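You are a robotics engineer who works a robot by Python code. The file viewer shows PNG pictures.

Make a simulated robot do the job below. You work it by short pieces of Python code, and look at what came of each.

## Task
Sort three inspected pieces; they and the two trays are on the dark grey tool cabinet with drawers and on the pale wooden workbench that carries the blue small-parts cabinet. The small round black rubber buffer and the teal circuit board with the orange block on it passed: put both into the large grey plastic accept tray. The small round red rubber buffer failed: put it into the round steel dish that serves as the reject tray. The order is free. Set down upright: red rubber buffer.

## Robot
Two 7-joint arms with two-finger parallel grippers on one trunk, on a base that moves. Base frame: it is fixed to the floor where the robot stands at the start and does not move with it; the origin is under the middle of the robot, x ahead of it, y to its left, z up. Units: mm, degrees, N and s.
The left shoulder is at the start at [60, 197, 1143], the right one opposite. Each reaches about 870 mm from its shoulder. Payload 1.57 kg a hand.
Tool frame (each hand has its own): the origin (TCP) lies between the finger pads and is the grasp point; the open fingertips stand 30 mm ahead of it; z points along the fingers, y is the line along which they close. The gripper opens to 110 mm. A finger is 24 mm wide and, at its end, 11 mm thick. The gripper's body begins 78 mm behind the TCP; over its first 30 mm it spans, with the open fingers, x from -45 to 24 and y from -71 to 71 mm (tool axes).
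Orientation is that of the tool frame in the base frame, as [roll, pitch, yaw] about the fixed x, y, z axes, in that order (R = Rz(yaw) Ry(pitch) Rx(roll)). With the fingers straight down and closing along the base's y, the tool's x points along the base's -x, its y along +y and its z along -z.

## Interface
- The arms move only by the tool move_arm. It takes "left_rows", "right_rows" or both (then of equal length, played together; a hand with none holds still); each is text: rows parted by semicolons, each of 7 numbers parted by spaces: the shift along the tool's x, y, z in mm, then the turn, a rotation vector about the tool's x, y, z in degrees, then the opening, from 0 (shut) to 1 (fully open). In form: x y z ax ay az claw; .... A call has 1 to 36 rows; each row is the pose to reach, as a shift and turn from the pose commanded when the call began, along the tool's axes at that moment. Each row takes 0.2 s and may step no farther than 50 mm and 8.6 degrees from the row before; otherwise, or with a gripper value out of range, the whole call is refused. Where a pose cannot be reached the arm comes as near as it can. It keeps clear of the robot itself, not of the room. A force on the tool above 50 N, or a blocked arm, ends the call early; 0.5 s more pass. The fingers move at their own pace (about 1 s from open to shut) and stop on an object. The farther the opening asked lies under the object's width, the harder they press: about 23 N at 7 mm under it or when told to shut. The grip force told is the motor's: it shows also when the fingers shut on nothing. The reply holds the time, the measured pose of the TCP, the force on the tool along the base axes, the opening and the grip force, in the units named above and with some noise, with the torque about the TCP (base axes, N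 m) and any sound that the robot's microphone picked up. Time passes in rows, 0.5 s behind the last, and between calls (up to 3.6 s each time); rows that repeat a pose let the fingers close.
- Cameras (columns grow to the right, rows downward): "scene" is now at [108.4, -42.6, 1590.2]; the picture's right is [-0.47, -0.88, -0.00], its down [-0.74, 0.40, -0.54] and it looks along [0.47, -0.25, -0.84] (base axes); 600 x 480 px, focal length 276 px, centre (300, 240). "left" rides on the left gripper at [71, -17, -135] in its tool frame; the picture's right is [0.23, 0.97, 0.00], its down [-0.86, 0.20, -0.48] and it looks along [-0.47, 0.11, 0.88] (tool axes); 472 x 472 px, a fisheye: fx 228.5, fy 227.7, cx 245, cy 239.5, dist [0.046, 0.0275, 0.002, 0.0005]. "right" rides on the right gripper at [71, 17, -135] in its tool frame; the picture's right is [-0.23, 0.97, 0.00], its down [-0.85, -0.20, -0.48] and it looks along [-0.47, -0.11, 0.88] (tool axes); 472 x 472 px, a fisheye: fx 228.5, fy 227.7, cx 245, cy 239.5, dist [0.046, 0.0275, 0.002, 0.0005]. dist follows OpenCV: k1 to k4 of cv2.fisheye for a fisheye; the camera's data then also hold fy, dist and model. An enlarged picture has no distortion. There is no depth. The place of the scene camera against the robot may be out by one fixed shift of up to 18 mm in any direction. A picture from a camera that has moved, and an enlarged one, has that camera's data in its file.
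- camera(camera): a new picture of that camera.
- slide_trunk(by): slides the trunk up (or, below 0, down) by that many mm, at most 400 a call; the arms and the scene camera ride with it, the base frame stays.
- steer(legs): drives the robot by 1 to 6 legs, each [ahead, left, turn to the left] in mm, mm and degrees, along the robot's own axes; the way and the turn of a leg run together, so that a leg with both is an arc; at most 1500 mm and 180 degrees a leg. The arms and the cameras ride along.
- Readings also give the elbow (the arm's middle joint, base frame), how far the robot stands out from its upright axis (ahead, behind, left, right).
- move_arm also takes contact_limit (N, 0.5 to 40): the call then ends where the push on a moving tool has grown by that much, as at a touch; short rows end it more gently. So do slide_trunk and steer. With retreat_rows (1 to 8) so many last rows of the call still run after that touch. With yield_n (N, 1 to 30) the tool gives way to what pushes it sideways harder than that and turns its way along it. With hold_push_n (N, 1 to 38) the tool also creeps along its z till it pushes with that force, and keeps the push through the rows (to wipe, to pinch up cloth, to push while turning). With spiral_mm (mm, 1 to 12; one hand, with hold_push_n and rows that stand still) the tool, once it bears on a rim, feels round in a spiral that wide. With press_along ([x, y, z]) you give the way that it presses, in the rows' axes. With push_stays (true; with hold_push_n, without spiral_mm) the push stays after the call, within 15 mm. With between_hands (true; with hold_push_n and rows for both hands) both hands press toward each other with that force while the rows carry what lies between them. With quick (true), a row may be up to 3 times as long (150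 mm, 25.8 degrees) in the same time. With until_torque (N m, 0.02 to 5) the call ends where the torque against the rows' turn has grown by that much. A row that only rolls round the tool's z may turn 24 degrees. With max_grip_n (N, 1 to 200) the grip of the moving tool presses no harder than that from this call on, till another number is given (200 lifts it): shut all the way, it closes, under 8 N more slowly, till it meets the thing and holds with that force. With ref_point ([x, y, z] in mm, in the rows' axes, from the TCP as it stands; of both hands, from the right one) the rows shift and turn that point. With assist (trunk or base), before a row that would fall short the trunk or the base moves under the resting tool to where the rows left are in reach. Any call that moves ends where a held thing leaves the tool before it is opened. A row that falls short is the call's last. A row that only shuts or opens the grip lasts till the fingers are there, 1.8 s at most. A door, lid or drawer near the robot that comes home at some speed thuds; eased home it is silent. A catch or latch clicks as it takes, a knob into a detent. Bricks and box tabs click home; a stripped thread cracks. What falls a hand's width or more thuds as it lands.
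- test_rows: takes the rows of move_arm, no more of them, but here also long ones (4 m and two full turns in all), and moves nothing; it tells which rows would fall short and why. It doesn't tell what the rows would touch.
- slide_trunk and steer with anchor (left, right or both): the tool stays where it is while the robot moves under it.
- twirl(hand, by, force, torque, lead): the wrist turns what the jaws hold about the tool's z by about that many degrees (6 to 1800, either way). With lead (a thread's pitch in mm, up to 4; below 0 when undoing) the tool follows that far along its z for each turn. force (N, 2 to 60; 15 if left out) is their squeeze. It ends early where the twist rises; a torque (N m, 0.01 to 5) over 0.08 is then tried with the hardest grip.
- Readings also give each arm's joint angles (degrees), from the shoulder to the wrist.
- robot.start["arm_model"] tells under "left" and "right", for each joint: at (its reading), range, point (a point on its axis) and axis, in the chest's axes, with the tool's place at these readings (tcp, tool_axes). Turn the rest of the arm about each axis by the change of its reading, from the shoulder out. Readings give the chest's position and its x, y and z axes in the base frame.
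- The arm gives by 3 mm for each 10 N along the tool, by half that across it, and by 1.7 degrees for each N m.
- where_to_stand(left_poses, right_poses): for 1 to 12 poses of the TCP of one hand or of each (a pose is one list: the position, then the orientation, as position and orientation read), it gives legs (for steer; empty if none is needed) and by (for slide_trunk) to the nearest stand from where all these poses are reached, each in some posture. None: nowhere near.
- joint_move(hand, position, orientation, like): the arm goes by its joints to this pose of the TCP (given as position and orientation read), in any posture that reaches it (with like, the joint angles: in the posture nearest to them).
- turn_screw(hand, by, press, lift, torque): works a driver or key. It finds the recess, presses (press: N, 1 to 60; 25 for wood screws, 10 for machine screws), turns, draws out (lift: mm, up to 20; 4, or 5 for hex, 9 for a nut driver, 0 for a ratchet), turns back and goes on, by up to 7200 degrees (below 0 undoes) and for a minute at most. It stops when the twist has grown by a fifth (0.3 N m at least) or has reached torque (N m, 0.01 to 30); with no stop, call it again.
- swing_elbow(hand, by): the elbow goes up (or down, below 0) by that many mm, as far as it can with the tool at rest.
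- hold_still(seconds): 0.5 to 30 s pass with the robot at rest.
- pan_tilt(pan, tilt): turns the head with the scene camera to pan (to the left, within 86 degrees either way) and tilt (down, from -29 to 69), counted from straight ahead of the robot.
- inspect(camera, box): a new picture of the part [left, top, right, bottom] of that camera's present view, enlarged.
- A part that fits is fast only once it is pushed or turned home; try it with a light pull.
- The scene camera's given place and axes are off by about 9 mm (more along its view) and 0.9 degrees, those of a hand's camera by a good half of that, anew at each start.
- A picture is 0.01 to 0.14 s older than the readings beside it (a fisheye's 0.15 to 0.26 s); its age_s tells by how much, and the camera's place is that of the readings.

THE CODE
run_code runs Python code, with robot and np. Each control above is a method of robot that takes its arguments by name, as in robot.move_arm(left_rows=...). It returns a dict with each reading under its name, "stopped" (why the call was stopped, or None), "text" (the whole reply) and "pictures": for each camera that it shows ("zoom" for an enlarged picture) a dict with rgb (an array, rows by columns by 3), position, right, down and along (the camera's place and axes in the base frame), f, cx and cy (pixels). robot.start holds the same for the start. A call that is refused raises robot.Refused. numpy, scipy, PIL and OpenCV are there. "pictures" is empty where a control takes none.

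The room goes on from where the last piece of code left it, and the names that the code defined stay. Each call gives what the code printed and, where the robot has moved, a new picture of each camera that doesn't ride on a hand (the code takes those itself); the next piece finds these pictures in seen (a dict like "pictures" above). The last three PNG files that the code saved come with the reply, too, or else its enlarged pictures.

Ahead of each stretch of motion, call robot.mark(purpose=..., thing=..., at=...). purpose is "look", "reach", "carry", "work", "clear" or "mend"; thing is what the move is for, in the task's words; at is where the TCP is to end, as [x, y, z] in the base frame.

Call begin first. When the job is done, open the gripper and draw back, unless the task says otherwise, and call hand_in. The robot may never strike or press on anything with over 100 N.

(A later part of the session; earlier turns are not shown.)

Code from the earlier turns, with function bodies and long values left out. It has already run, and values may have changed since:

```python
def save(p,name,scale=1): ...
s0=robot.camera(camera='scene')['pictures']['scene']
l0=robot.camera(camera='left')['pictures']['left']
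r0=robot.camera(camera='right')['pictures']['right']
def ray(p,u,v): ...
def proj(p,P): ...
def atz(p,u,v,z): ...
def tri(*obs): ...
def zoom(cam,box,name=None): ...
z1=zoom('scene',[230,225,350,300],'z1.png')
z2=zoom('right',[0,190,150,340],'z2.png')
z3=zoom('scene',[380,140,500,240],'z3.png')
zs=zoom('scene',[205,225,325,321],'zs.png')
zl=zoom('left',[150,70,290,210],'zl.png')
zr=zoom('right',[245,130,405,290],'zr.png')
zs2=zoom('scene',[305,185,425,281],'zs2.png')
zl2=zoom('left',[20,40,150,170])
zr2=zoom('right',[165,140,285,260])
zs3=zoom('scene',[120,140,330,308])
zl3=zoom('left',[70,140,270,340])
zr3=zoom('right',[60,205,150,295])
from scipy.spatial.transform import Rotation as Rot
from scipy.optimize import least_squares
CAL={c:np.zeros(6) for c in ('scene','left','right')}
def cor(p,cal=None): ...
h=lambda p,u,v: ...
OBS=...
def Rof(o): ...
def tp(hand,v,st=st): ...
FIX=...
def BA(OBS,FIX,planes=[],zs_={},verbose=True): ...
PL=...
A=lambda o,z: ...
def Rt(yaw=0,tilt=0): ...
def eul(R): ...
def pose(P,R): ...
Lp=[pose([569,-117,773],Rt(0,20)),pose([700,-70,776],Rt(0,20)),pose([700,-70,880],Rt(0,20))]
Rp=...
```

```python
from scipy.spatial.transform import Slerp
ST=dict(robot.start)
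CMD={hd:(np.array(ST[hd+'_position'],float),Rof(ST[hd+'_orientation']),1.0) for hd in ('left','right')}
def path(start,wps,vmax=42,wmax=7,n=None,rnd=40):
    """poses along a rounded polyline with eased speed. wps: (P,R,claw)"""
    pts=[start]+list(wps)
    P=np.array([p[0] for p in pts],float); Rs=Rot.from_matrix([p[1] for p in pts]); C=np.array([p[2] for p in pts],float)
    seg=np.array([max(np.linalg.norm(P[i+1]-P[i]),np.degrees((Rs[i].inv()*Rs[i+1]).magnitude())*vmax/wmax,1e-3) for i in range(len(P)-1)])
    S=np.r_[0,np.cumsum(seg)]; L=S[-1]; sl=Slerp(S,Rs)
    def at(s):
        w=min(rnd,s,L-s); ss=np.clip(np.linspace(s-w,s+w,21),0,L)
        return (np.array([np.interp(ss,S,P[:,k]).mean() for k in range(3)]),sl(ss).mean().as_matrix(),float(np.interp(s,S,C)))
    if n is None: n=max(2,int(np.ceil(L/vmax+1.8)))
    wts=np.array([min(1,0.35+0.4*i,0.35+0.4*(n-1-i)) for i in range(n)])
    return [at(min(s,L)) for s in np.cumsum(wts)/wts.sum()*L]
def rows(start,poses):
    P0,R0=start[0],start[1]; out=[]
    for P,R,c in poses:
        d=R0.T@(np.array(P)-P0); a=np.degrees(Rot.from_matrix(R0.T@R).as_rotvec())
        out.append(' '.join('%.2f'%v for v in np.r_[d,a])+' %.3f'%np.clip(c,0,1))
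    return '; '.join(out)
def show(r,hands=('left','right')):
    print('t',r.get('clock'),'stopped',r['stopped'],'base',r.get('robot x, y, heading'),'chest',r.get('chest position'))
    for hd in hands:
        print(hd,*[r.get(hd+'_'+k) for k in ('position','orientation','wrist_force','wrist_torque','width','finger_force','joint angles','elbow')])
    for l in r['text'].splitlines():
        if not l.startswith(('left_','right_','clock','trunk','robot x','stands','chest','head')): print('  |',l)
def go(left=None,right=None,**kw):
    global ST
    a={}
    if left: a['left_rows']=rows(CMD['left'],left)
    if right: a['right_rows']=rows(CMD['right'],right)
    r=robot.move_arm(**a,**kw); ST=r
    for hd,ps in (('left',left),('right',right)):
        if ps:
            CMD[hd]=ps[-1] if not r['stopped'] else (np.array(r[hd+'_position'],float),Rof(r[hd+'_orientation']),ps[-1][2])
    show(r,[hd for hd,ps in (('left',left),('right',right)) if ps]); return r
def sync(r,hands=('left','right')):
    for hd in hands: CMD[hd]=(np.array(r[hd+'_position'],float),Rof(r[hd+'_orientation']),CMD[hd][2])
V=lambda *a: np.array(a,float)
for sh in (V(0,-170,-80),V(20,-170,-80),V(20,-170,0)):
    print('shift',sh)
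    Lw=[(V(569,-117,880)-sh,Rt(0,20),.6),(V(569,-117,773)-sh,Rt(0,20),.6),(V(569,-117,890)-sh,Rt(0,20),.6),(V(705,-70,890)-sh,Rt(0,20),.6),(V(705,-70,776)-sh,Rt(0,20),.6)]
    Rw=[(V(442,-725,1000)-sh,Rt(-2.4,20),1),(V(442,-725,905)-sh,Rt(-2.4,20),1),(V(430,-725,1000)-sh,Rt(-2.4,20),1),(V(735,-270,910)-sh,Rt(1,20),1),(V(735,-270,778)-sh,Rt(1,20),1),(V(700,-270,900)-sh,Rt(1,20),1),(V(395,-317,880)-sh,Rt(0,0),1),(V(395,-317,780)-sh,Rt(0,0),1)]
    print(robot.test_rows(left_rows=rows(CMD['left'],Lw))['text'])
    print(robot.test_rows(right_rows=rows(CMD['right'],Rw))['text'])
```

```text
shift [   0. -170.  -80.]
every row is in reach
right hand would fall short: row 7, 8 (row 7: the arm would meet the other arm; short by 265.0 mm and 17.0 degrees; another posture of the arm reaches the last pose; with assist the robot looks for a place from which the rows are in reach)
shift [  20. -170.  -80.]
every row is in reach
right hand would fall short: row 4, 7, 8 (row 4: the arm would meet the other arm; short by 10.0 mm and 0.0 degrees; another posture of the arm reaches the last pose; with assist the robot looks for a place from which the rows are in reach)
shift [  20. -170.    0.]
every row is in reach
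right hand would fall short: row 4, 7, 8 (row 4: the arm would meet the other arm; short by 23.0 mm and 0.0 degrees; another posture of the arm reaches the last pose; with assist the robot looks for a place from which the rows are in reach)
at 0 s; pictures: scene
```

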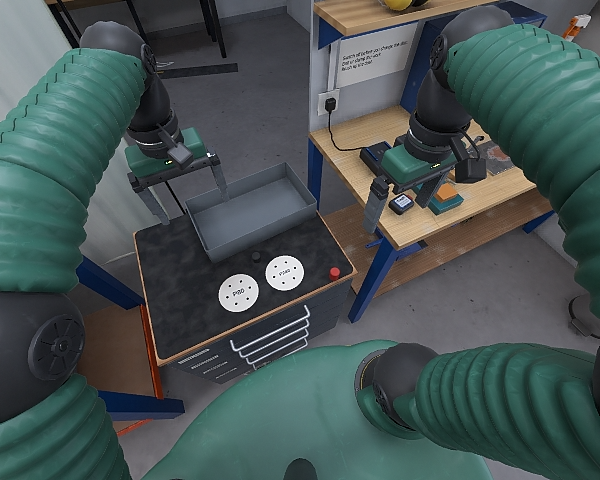

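```python
robot.mark(purpose='reach',thing='black rubber buffer',at=[569,-117,773])
r=robot.steer(legs=[[15,-140,0]]); ST=r; sync(r); show(r)
def cam(c,name=None,sc=2):
    p=robot.camera(camera=c)['pictures'][c]; p['cam']=c
    if name: save(p,name,sc)
    return p
def zoom(c,box,name=None,sc=2):
    z=robot.inspect(camera=c,box=[int(round(b)) for b in box])['pictures']['zoom']; z['cam']=c
    if name: save(z,name,sc)
    return z
def zat(c,P,half,name=None,sc=2):
    p=cam(c); u,v=proj(cor(p),P); H,W=p['rgb'].shape[:2]; hv=half*H/W
    u=np.clip(u,half,W-half); v=np.clip(v,hv,H-hv)
    return zoom(c,[u-half,v-hv,u+half,v+hv],name,sc)
s1=cam('scene'); l1=cam('left'); r1=cam('right','r1.png')
zl4=zat('left',[500,-120,745],70,'zl4.png')
zs4=zat('scene',[500,-150,745],75,'zs4.png')
```

```text
t 2.0 stopped None base [14.3, -142.3, -0.2] chest [17.0, -143.7, 1141.7]
left [522.9, -162.8, 1179.5] [179.7, -0.1, 179.9] [-0.9, 0.4, 0.9] [0.02, -0.02, 0.0] 109.9 0.1 [-24.7, 30.0, 2.1, 61.0, -1.1, 89.1, 26.5] [242.5, -22.6, 1391.5]
right [309.8, -483.4, 1200.7] [179.8, -0.1, -179.9] [-0.3, 0.1, 0.1] [-0.02, 0.01, 0.02] 110.0 0.0 [9.0, -14.3, -18.0, 111.2, -4.3, 82.5, -25.9] [29.8, -342.5, 1455.2]
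at 2 s; pictures: scene, r1.png, zl4.png, zs4.png
```

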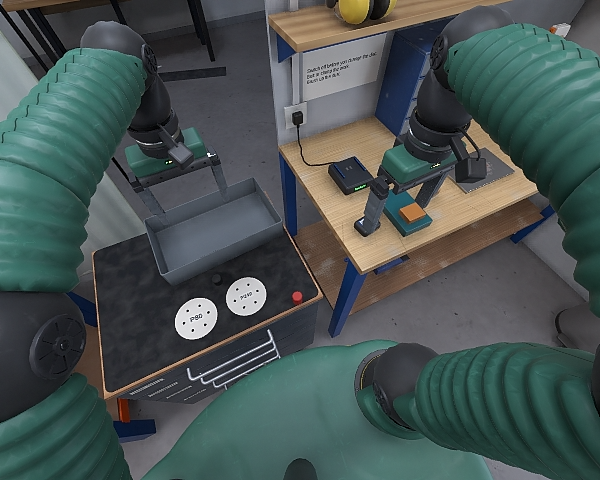

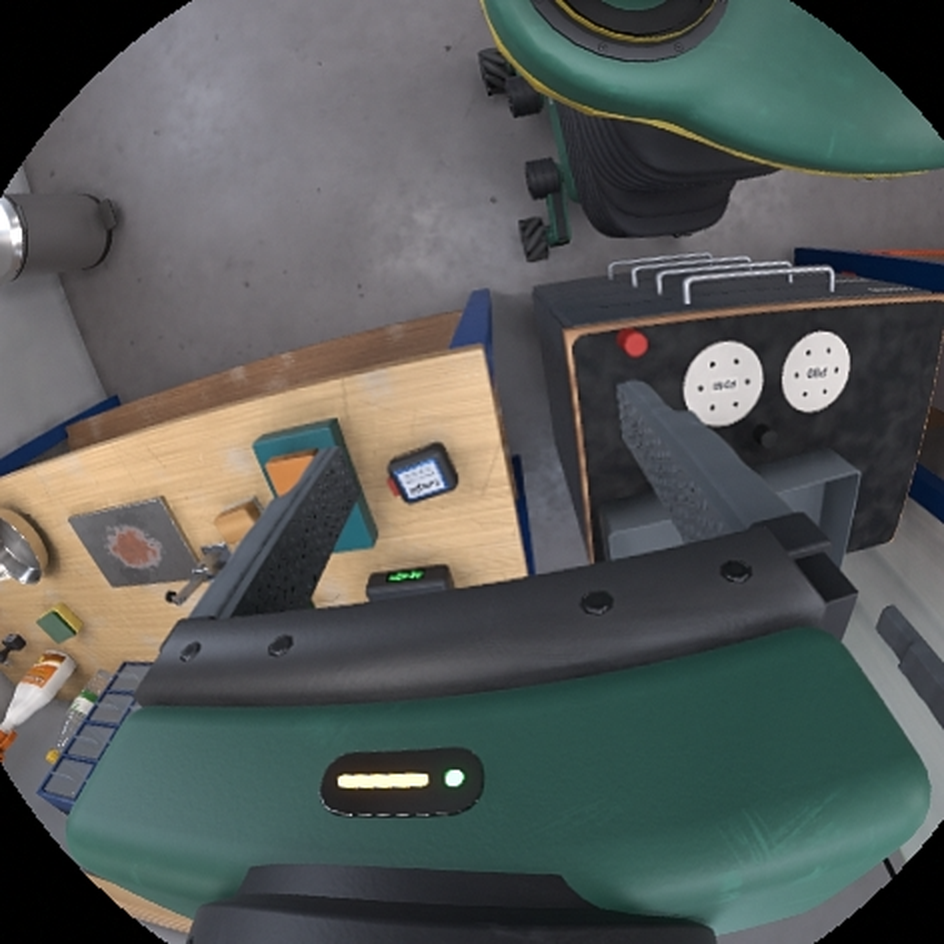

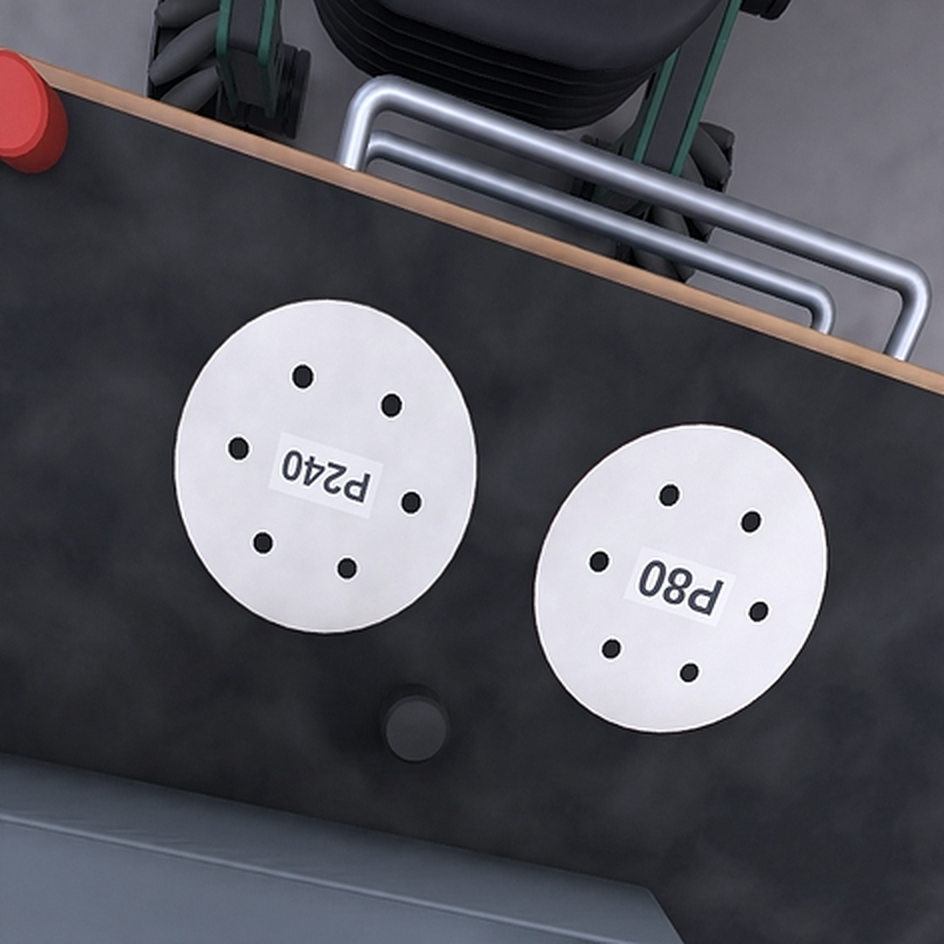

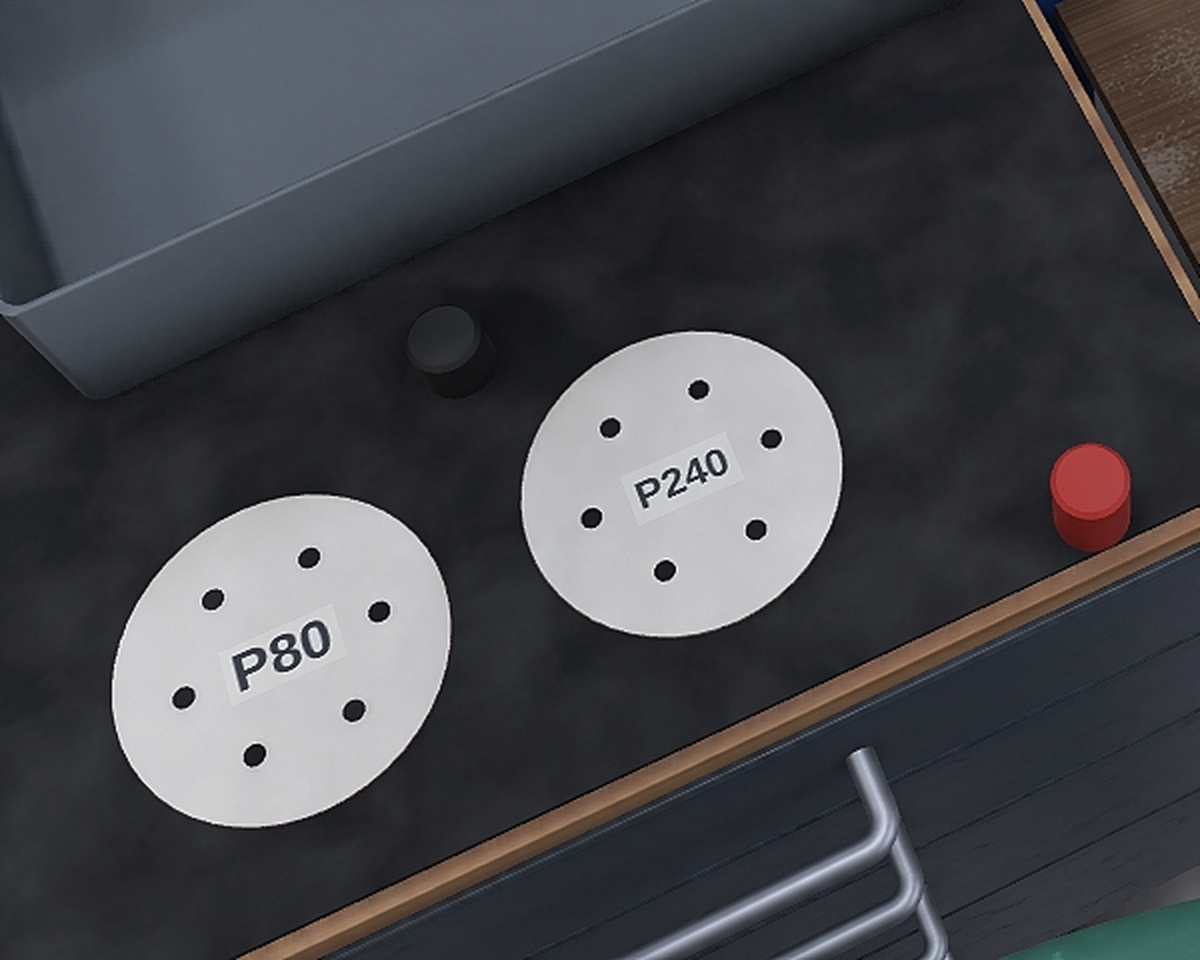

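```python
for n,a,b in [('a1',(759,610),(183,697)),('a2',(689,672),(213,599)),('a3',(611,649),(309,558)),('a4',(599,561),(379,611)),('a5',(669,495),(354,710)),('a6',(751,521),(255,755)),
              ('b1',(411,502),(591,518)),('b2',(347,568),(610,427)),('b3',(263,543),(698,389)),('b4',(238,448),(771,438)),('b5',(302,376),(756,530)),('b6',(391,405),(665,570)),('blacktop',(415,730),(444,339))]:
    OBS[n]+=[h(zl4,*a),h(zs4,*b)]
OBS['redtop'].append(h(zs4,1091,481)); del OBS['legfoot']
PT=BA(OBS,FIX,PL,verbose=False); print(CAL,PT['a1'],PT['blacktop'],PT['redtop'])
zr4=zat('right',[460,-700,890],75,'zr4.png'); zs5=zat('scene',[460,-720,890],50,'zs5.png'); zl5=zat('left',[460,-720,890],45)
B=PT['blacktop']
robot.mark(purpose='reach',thing='black rubber buffer',at=[B[0]-7,B[1],777])
r=go(left=path(CMD['left'],[(V(B[0]-22,B[1],850),Rt(0,20),0.55)]))
l2=cam('left','l2.png')
```

```text
{'scene': array([ 0.8 ,  1.71,  8.41, -0.59, -0.4 , -0.08]), 'left': array([-3.05,  0.83, -4.23,  0.2 ,  0.12, -0.8 ]), 'right': array([ 2.97,  2.55,  3.33, -0.43, -0.1 , -0.22])} [490.57  17.88 750.54] [ 571.34 -117.92  773.81] [ 393.75 -315.53  786.55]
t 5.5 stopped None base [18.2, -138.7, 0.1] chest [17.2, -141.6, 1141.6]
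left [547.0, -118.9, 852.6] [-179.9, 20.0, -179.9] [-0.7, 0.4, 0.8] [0.02, -0.04, 0.02] 60.1 0.1 [-29.3, 45.2, -6.7, 106.6, -20.2, 10.6, 44.7] [293.3, -60.6, 1337.2]
  | left joints allow a turn about the tool's z of: [260.0, 0.0]
at 6 s; pictures: scene, zr4.png, zs5.png, l2.png
```

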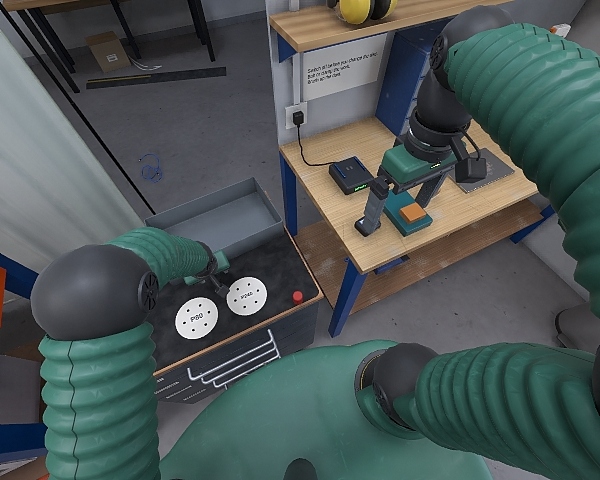

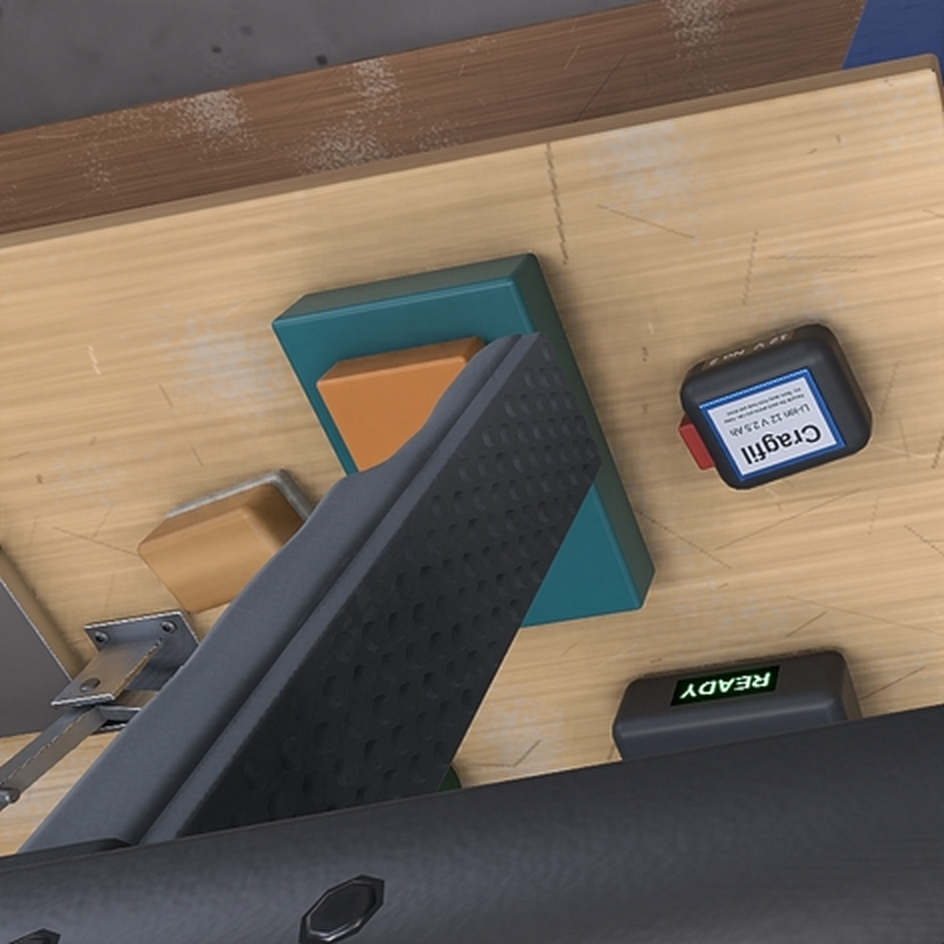

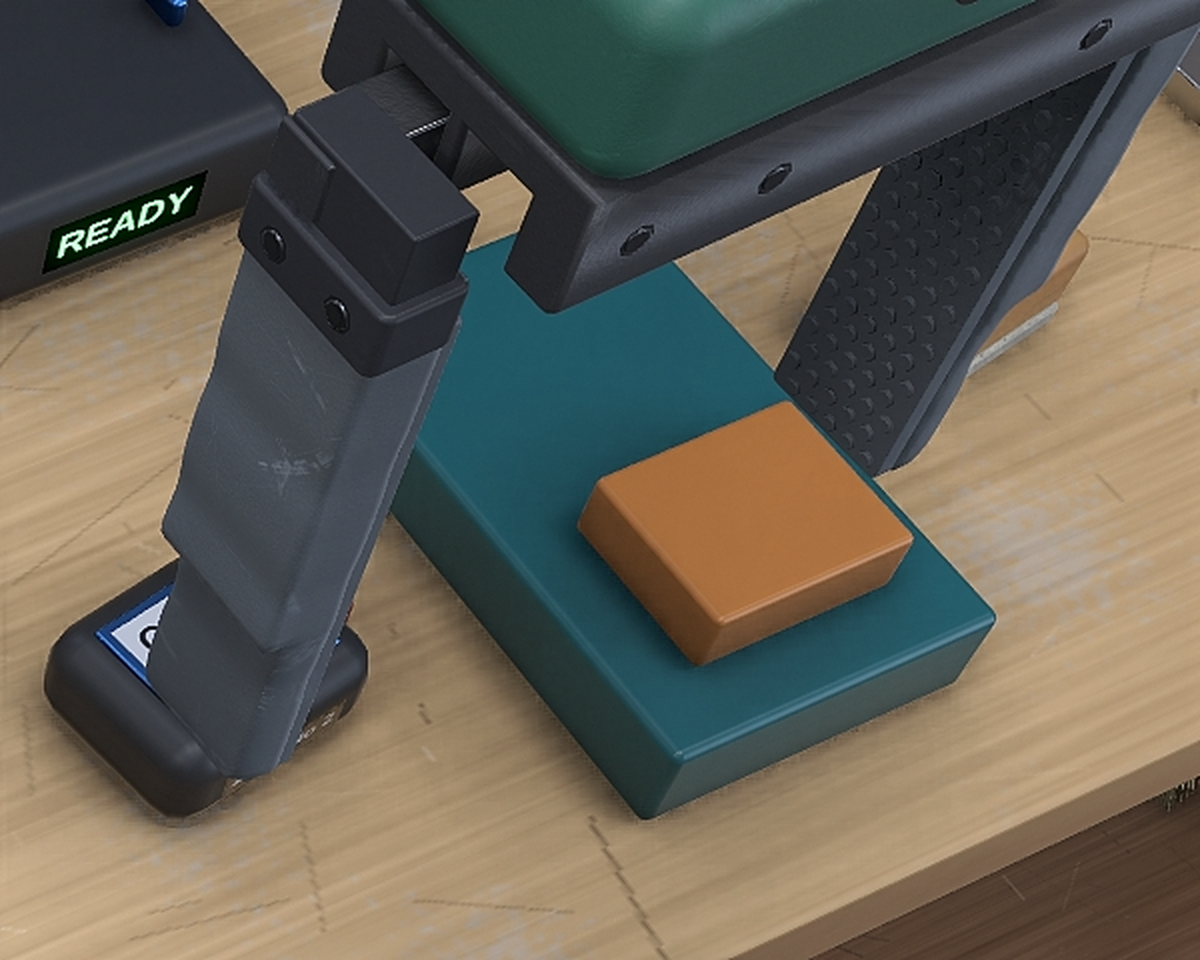

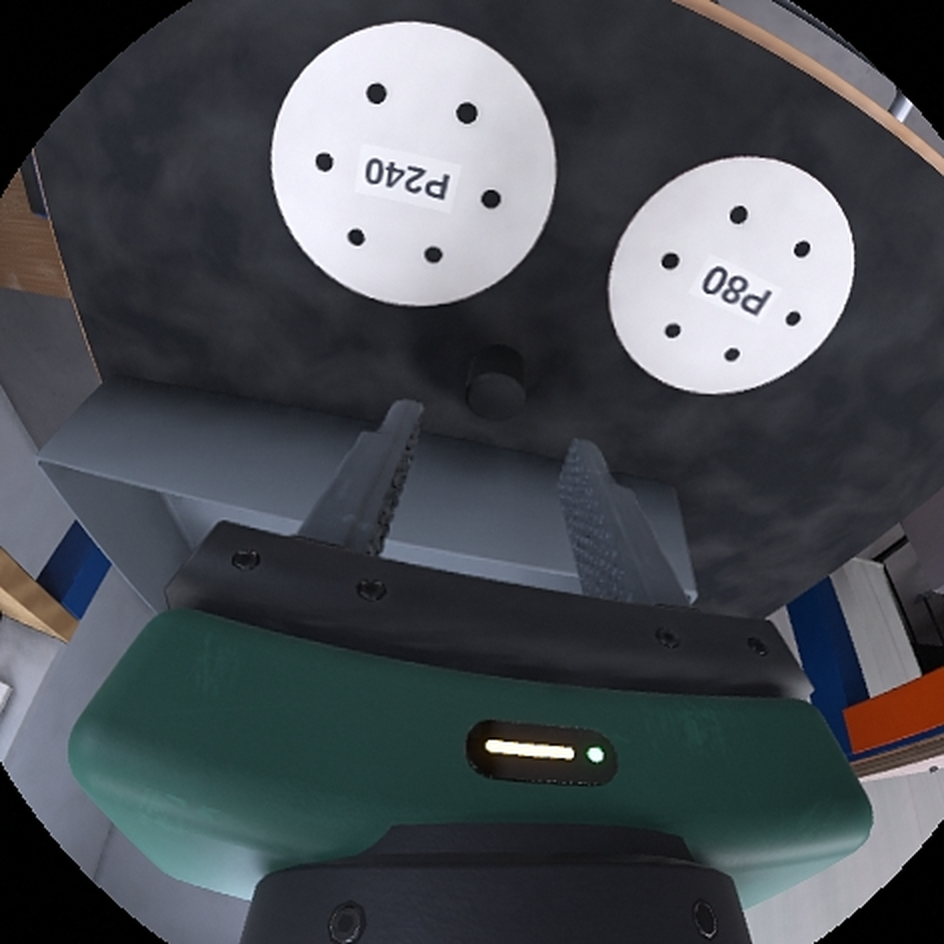

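```python
for n,a in [('a1',(793,318)),('a2',(732,354)),('a3',(673,330.5)),('a4',(670,260.5)),('a5',(739,214.5)),('a6',(802,248.5)),
              ('b1',(491,199)),('b2',(433.5,254.5)),('b3',(356,237)),('b4',(324,161.5)),('b5',(376,93)),('b6',(466.5,112.5)),('blacktop',(496,395))]:
    OBS[n].append(h(l2,*a))
for n,a,b in [('brd_fl',(513,278),(680,760)),('brd_fr',(273,323),(996,617)),('brd_flb',(535,253),(647,821)),('scratch',(565,263),(592,816)),('or_fr',(317,382),(913,539))]:
    OBS[n]+=[h(zr4,*a),h(zs5,*b)]
OBS['or_fl'].append(h(zs5,720,622)); OBS['or_br'].append(h(zs5,788,401))
OBS['brd_bl']=[h(zl2,130,738),h(zr4,641,608)]; OBS['brd_blb']=[h(zl2,196,744),h(zr4,655,570)]
PL[1].append('brd_blb'); PL[2].append('brd_bl')
PT=BA(OBS,FIX,PL)
zl6=zat('left',PT['blacktop']+V(0,0,10),60)
im=np.clip((zl6['rgb']/255.)**0.6*255,0,255).astype(np.uint8); save({'rgb':im},'zl6.png',2)
for v in ([12,30,30],[12,-30,30],[-12,30,30],[-12,-30,30]): print(v,proj(cor(zl6),tp('left',v,ST))*2)
```

```text
{'scene': array([-0.64,  2.21,  7.94, -0.63, -0.15, -0.08]), 'left': array([-1.04,  0.63, -2.41,  0.49, -0.22, -0.82]), 'right': array([ 3.28,  3.35,  2.69, -0.18, -0.33, -0.16])} 31.152292377078304
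a1 [488.79  15.82 749.99] [2.09 1.72 2.1 ] [0.3, 0.7, 0.3, 0.6, 0.4, 0.3]
a2 [520.49  -4.25 749.95] [2.11 1.71 2.1 ] [0.2, 0.5, 0.6, 0.7, 0.1, 0.3]
a3 [519.1  -41.71 749.9 ] [2.1  1.68 2.1 ] [0.3, 0.3, 0.2, 0.5, 0.3, 0.4]
a4 [485.86 -58.93 749.88] [2.08 1.66 2.1 ] [0.1, 0.6, 0.3, 0.5, 0.2, 0.2]
a5 [454.22 -38.94 749.93] [2.06 1.67 2.1 ] [0.1, 0.8, 0.3, 0.7, 0.1, 0.4]
a6 [455.68  -1.64 749.94] [2.07 1.7  2.1 ] [0.3, 0.6, 0.2, 0.6, 0.2, 0.3]
b1 [ 482.43 -143.9   749.9 ] [2.08 1.64 2.11] [0.3, 0.7, 0.4, 0.3, 0.2]
b2 [ 514.18 -164.03  749.88] [2.1  1.64 2.11] [0.3, 0.5, 0.3, 0.2, 0.4]
b3 [ 512.64 -201.48  749.9 ] [2.1  1.64 2.11] [0.5, 0.6, 0.7, 0.3, 0.7]
b4 [ 479.52 -219.13  749.87] [2.07 1.62 2.11] [0.4, 0.5, 0.6, 0.4, 0.4, 0.7]
b5 [ 447.61 -198.96  749.94] [2.06 1.63 2.11] [0.1, 0.7, 0.8, 0.4, 0.4]
b6 [ 449.2  -161.42  749.92] [2.06 1.63 2.11] [0.1, 0.7, 0.7, 0.2, 0.3]
redtop [ 391.38 -316.92  787.02] [2.19 1.62 3.27] [0.4, 0.4, 0.4, 0.2]
blacktop [ 569.07 -119.77  773.85] [2.23 1.65 2.73] [0.1, 0.7, 0.6, 0.3, 0.4]
benchcorner [ 339.   -495.9   881.25] [2.03 1.79 2.66] [0.9, 1.2, 0.3]
cabcorner [ 367.6  -396.78  745.56] [2.25 1.86 3.47] [0.3, 0.4, 0.4]
panhole [ 600.59 -708.66  327.47] [ 6.73 10.21 18.04] [2.2, 2.2]
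scratch [ 379.07 -658.36  881.24] [2.07 1.94 2.65] [0.1, 0.2, 0.5, 0.9, 0.3]
brd_fl [ 371.73 -668.59  908.99] [2.1  2.08 3.01] [0.6, 1.1, 0.7, 0.3]
brd_fr [ 368.31 -766.22  909.  ] [2.14 2.41 3.02] [0.6, 0.6, 1.0, 0.2]
brd_flb [ 371.96 -669.12  881.3 ] [2.07 1.96 2.65] [0.1, 0.8, 0.2, 0.6, 0.5]
or_fl [ 391.97 -690.2   927.  ] [2.4  2.88 3.98] [0.4, 0.7, 1.1]
or_fr [ 389.44 -749.28  927.05] [2.38 2.95 3.95] [0.7, 0.3, 1.2, 0.4]
or_br [ 438.41 -750.96  927.04] [2.59 3.15 3.98] [1.1, 0.8, 0.7]
tray_fl [622.6   14.4  833.59] [2.89 1.85 4.1 ] [0.9, 0.9]
tray_fr [ 634.12 -387.16  833.53] [3.04 2.78 4.09] [0.5, 0.5]
cabL [395.62 255.24 745.52] [2.69 3.   3.51] [0.9, 0.8, 0.5]
plate [  423.43 -1005.42   856.83] [14.7  46.22 34.15] [1.2, 1.2]
brd_bl [ 529.27 -675.56  908.99] [2.61 2.09 3.  ] [0.3, 0.3]
brd_blb [ 528.76 -675.36  881.27] [2.5  2.03 2.66] [0.4, 0.4]
[12, 30, 30] [764.34 613.57]
[12, -30, 30] [216.88 485.23]
[-12, 30, 30] [696.84 801.1 ]
[-12, -30, 30] [179.88 686.67]
at 6 s; pictures: zl6.png
```

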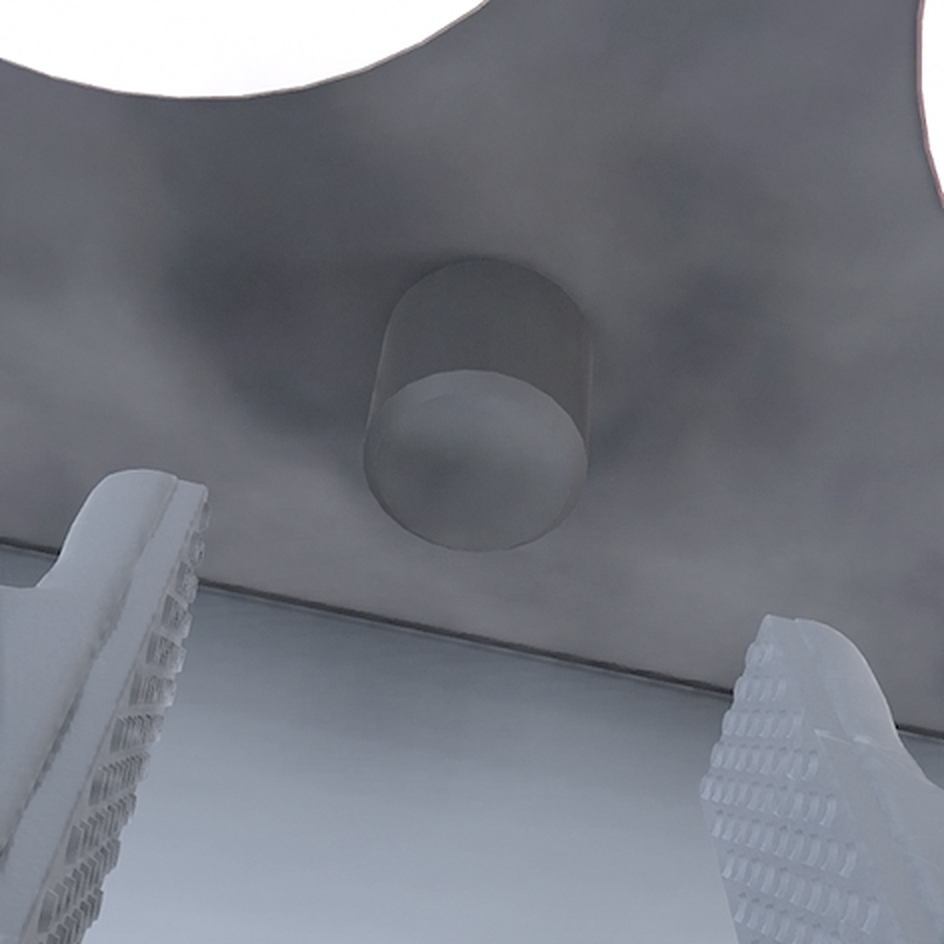

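```python
def meas(hd,n=6):
    rs=[robot.camera(camera=hd) for i in range(n)]
    if hd+'_position' not in rs[0]: rs=[ST]
    Ps=np.array([r[hd+'_position'] for r in rs]); R=Rot.from_matrix([Rof(r[hd+'_orientation']) for r in rs]).mean().as_matrix()
    return Ps.mean(0),R,Ps.std(0)
m=meas('left'); print(m[0],eul(m[1]),m[2],CMD['left'][0])
print(A(h(zl6,476,461),774),A(h(zl6,364,455),773),A(h(zl6,588,467),773))
CMD['left']=(m[0],m[1],0.55)
G=V(561.5,-119.7,785)
robot.mark(purpose='reach',thing='black rubber buffer',at=list(G))
ps=path(CMD['left'],[(G,Rt(0,20),0.55)],vmax=22)
r=go(left=ps+[(G,Rt(0,20),0.55),(G,Rt(0,20),0.17)])
l3=cam('left','l3.png')
```

```text
[ 547.  -118.9  852.6] [np.float64(-179.9), np.float64(20.0), np.float64(-179.9)] [0. 0. 0.] [ 549.34 -117.92  850.  ]
[ 570.6 -119.3  774. ] [ 574.8 -134.2  773. ] [ 567.9 -104.4  773. ]
t 7.7 stopped None base [18.2, -138.8, 0.1] chest [17.2, -141.8, 1141.6]
left [564.0, -119.3, 783.0] [180.0, 20.0, -180.0] [0.5, -0.3, 0.4] [0.01, -0.05, 0.02] 28.2 21.8 [-29.7, 57.6, -8.0, 98.7, -19.2, 6.2, 45.3] [323.9, -82.0, 1276.4]
  | left joints allow a turn about the tool's z of: [260.0, 0.0]
at 8 s; pictures: scene, l3.png
```

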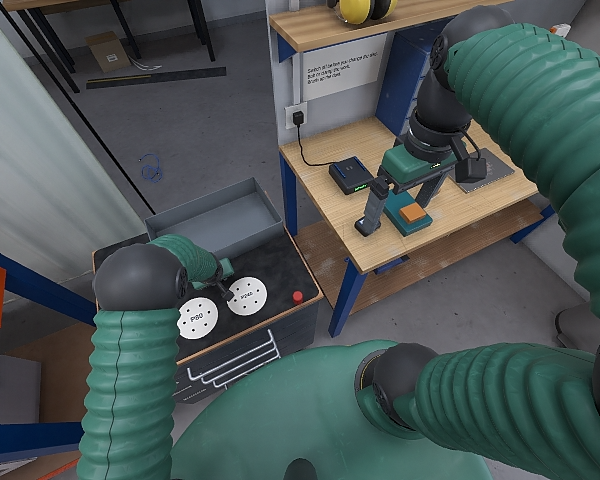

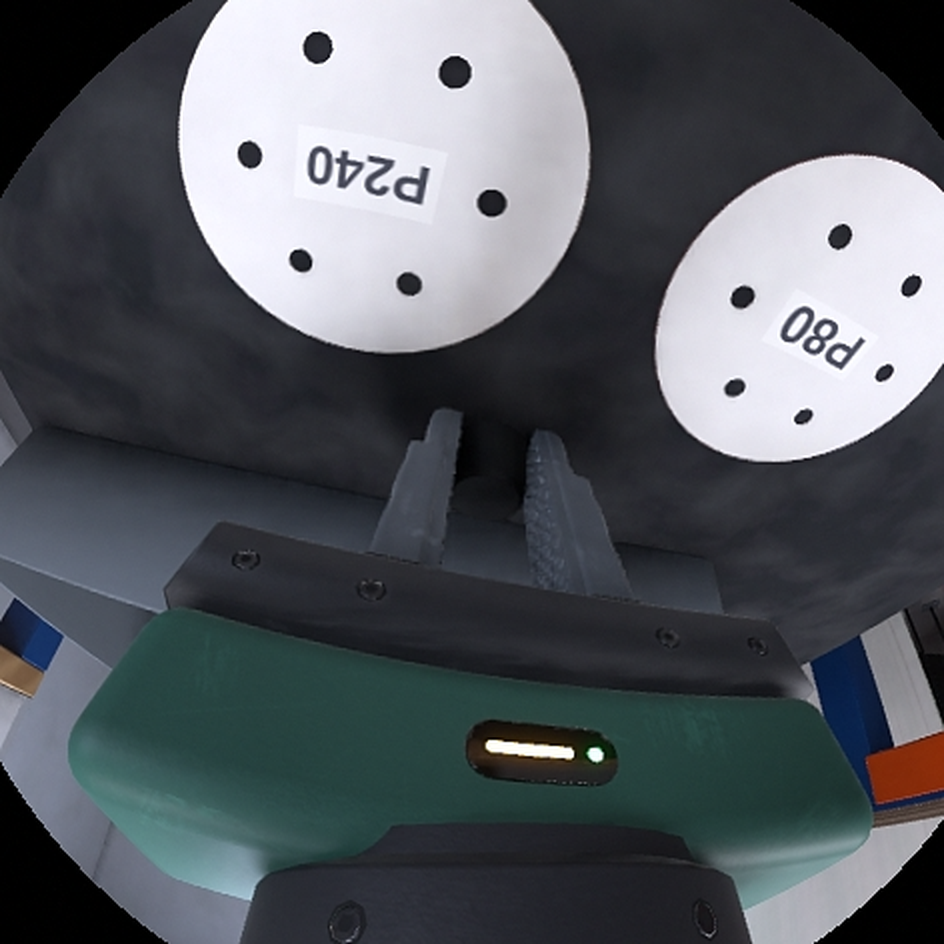

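```python
CMD['left']=(V(564,-119.1,782.7),Rt(0,20),0.17)
T=V(698,-75,786); R20=Rt(0,20)
ps=path(CMD['left'],[(V(560,-119,897),R20,.17),(V(696,-75,897),R20,.17),(T+V(0,0,9),R20,.17)],vmax=36,rnd=35)
print(np.array([p[0] for p in ps]))
t=robot.test_rows(left_rows=rows(CMD['left'],ps+[(T-V(0,0,4),R20,.17)]))['text']; print(t)
if t.startswith('every'):
    robot.mark(purpose='carry',thing='black rubber buffer',at=list(T))
    r=go(left=ps)
    if not r['stopped']:
        r=go(left=[(T+V(0,0,dz),R20,.17) for dz in (5,2,0,-2,-3.5)],contact_limit=3)
    l4=cam('left','l4.png')
```

```text
[[ 563.57 -119.09  795.02]
 [ 562.64 -119.07  821.43]
 [ 561.41 -119.04  856.63]
 [ 566.88 -116.92  885.06]
 [ 588.91 -109.65  896.7 ]
 [ 622.12  -98.9   897.  ]
 [ 655.64  -88.06  897.  ]
 [ 683.64  -79.04  891.07]
 [ 696.09  -75.15  868.47]
 [ 697.24  -75.    833.74]
 [ 697.76  -75.    807.33]
 [ 698.    -75.    795.  ]]
every row is in reach
t 10.7 stopped None base [18.2, -138.7, 0.1] chest [17.6, -141.7, 1143.3]
left [696.1, -74.3, 795.8] [179.9, 20.0, -179.9] [0.2, -0.2, 0.9] [-0.04, -0.03, 0.03] 28.2 21.7 [-10.3, 70.2, 6.3, 63.8, -21.6, 27.9, 29.1] [373.1, -4.2, 1214.5]
  | left joints allow a turn about the tool's z of: [220.0, -160.0]
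t 12.2 stopped stopped in row 5 (left hand): the force on the tool changed by as much as was asked; the commanded pose now lies on the row's line, as far along as the tool got base [18.2, -138.7, 0.1] chest [17.5, -141.6, 1143.3]
left [697.2, -75.9, 788.2] [179.9, 20.0, -179.9] [0.7, -0.3, -0.4] [0.0, -0.02, 0.0] 28.2 22.3 [-10.4, 71.7, 6.2, 62.6, -21.5, 27.6, 29.0] [375.0, -3.1, 1209.7]
  | left joints allow a turn about the tool's z of: [220.0, -160.0]
  | stopped in row 5 (left hand): the force on the tool changed by as much as was asked; the commanded pose now lies on the row's line, as far along as the tool got
at 12 s; pictures: scene, l4.png
```

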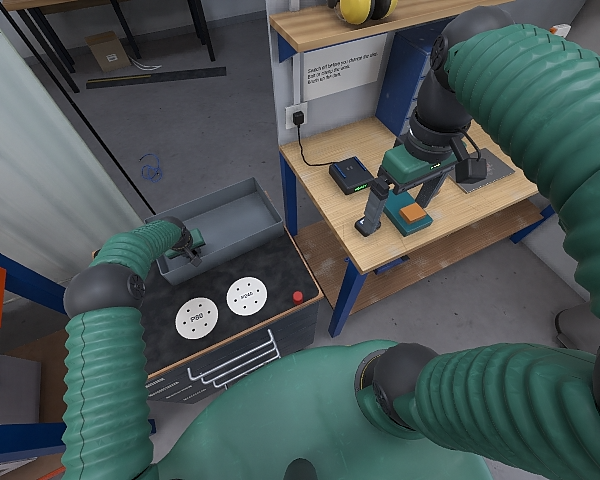

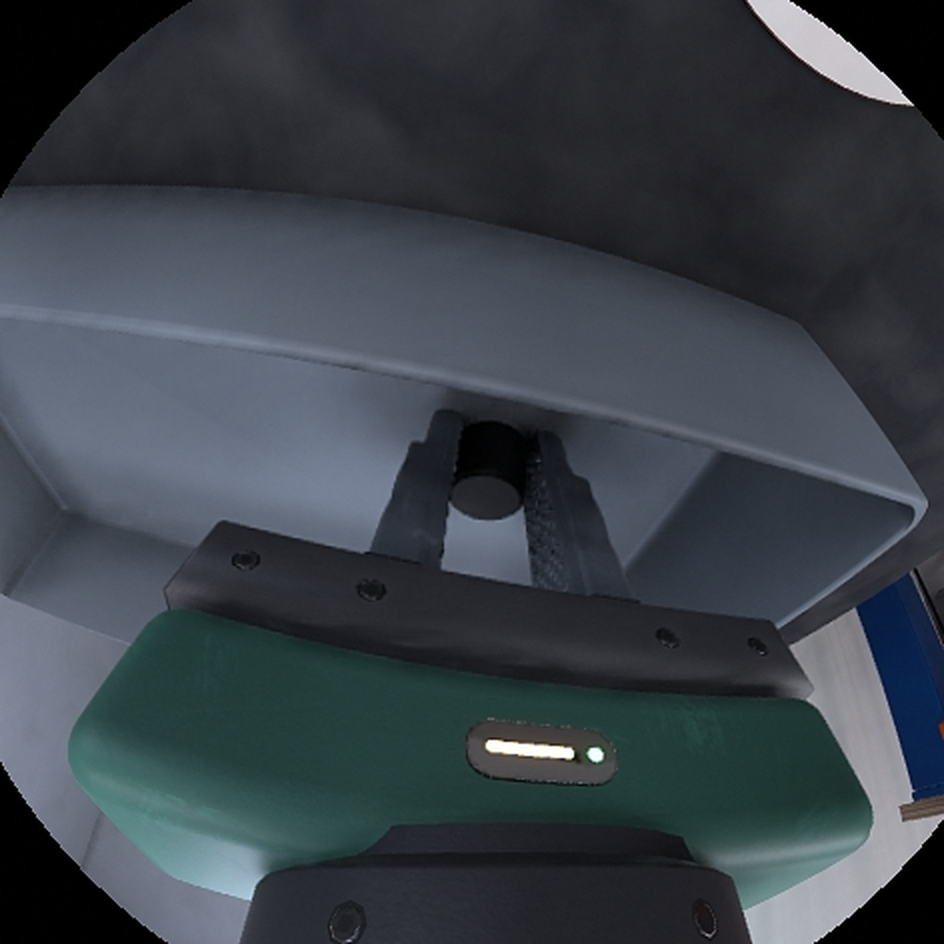

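```python
P=CMD['left'][0].copy()
robot.mark(purpose='clear',thing='black rubber buffer',at=[380,70,1090])
ps=[(P,R20,.5)]+path((P,R20,.5),[(P+V(-12,0,125),R20,.5),(V(380,70,1090),Rt(0,10),.5)],vmax=44)
r=go(left=ps)
for z in (930,950,970,990,1010,1030):
    Q=A(h(zr3,415,885),z); print(Q,proj(cor(zr4),Q)*2,proj(cor(zs5),Q)*2,proj(cor(zl2),Q)*2,proj(cor(zl5),Q)*2)
print([A(h(zr3,*q),884) for q in [(340,825),(150,757),(272,742)]],A((z2,241,308),885))
save(zl5,'zl5.png',2)
zs6=zat('scene',[730,-180,790],85,'zs6.png')
```

```text
t 15.7 stopped None base [18.2, -138.7, 0.1] chest [15.9, -141.9, 1141.6]
left [381.1, 71.1, 1087.2] [-179.9, 10.0, 179.7] [-0.2, 0.2, 0.5] [0.0, 0.0, 0.0] 55.0 0.0 [15.6, -10.6, 10.9, 131.2, 3.9, 49.1, -7.3] [54.3, 46.7, 1455.0]
  | left joints allow a turn about the tool's z of: [170.0, -190.0]
[ 540.1 -832.   930. ] [306.23 720.03] [774.13  29.99] [-227.85  677.18] [ 39.76 782.52]
[ 524.7 -806.9  950. ] [320.55 715.89] [765.29  43.29] [-281.06  645.93] [  4.88 752.06]
[ 509.3 -781.7  970. ] [336.74 711.23] [755.51  57.68] [-342.97  609.5 ] [-35.45 716.69]
[ 493.9 -756.6  990. ] [354.65 706.05] [745.32  73.01] [-416.5   566.33] [-83.22 674.96]
[ 478.5 -731.4 1010. ] [375.14 700.15] [734.01  89.66] [-504.56  514.52] [-140.03  625.15]
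[ 463.  -706.3 1030. ] [398.06 693.26] [722.42 107.79] [-613.06  450.61] [-209.72  564.08]
[array([ 542.4, -899.2,  884. ]), array([ 498.2, -946.1,  884. ]), array([ 501.8, -899. ,  884. ])] [  583.  -1098.8   885. ]
at 16 s; pictures: scene, zl5.png, zs6.png
```

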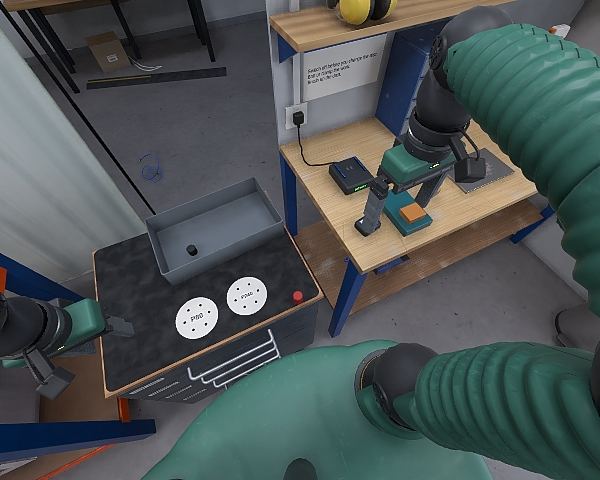

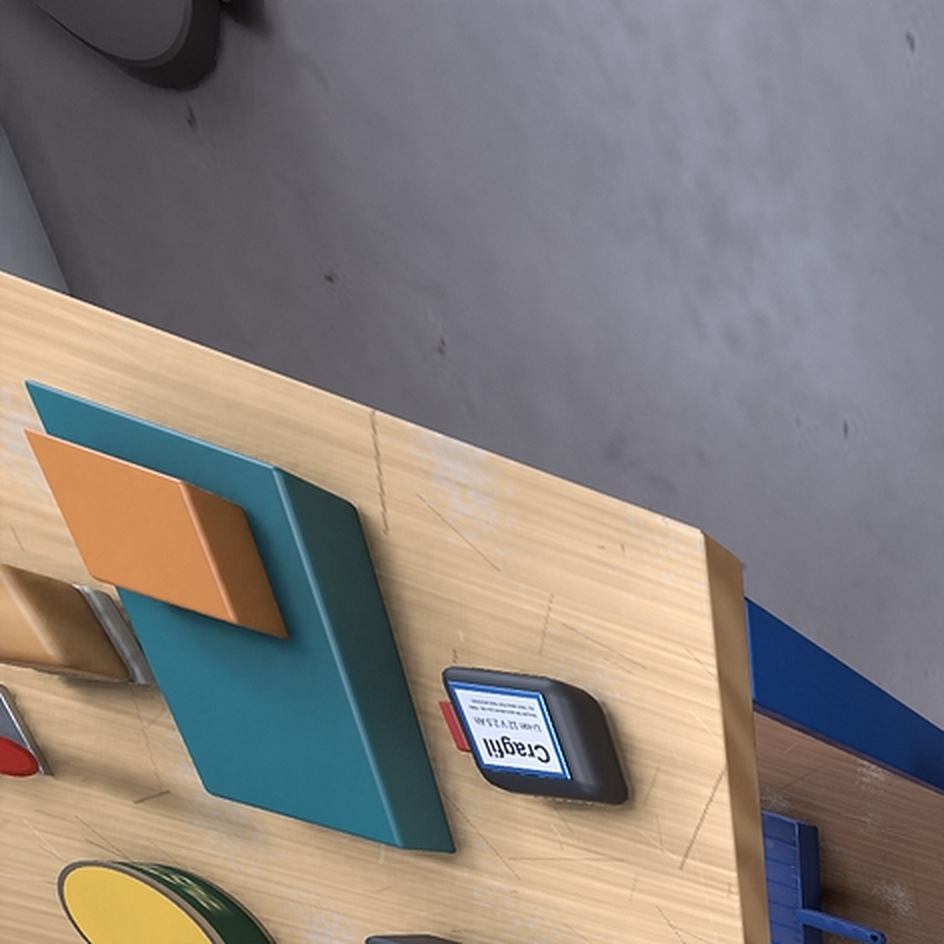

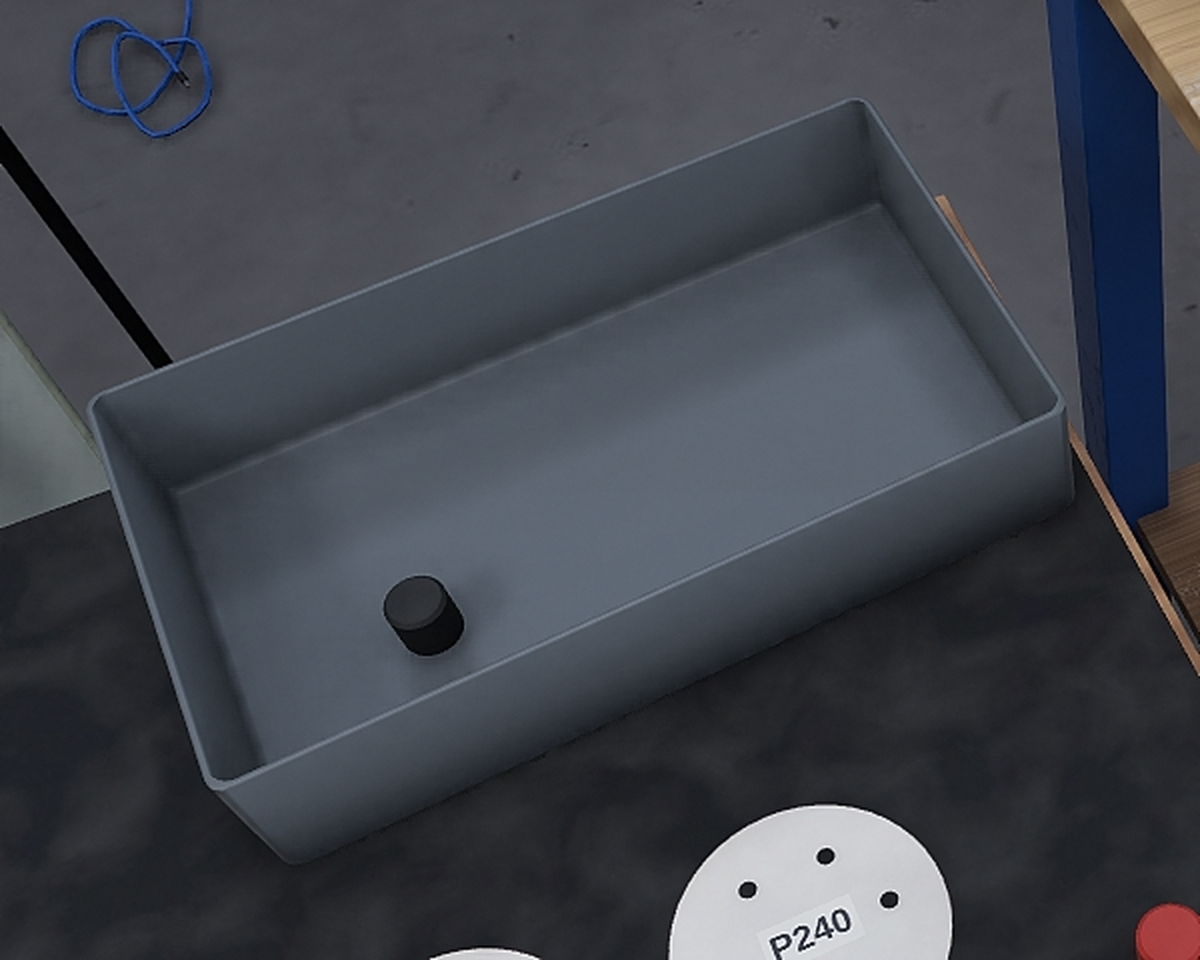

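```python
RB=Rt(-2.3,20)
ps_=[ST['right_position'],r['right_position']]
print(CMD['right'][0],ST['right_position'],ST['right_orientation'])
CMD['right']=((CMD['right'][0]+2*np.array(ST['right_position']))/3,Rof(ST['right_orientation']),1.0)
robot.mark(purpose='reach',thing='teal circuit board',at=[438,-720.5,917])
r=go(right=path(CMD['right'],[(V(405,-700,1030),RB,1),(V(426,-720,975),RB,1)]))
r2=cam('right','r2.png'); zr5=zat('right',[445,-720,915],120,'zr5.png')
```

```text
[ 309.8 -483.4 1200.7] [312.4, -482.2, 1202.0] [179.9, -0.1, -179.9]
t 19.1 stopped None base [18.2, -138.7, 0.1] chest [16.0, -142.8, 1141.8]
right [425.3, -717.9, 977.7] [179.9, 20.2, 177.3] [-0.7, -0.1, 0.2] [0.0, 0.01, 0.01] 110.0 0.0 [37.1, 35.6, -23.7, 97.2, 43.8, 45.4, -83.1] [231.4, -473.3, 1377.6]
  | right joints allow a turn about the tool's z of: [270.0, -160.0]
at 19 s; pictures: scene, r2.png, zr5.png
```

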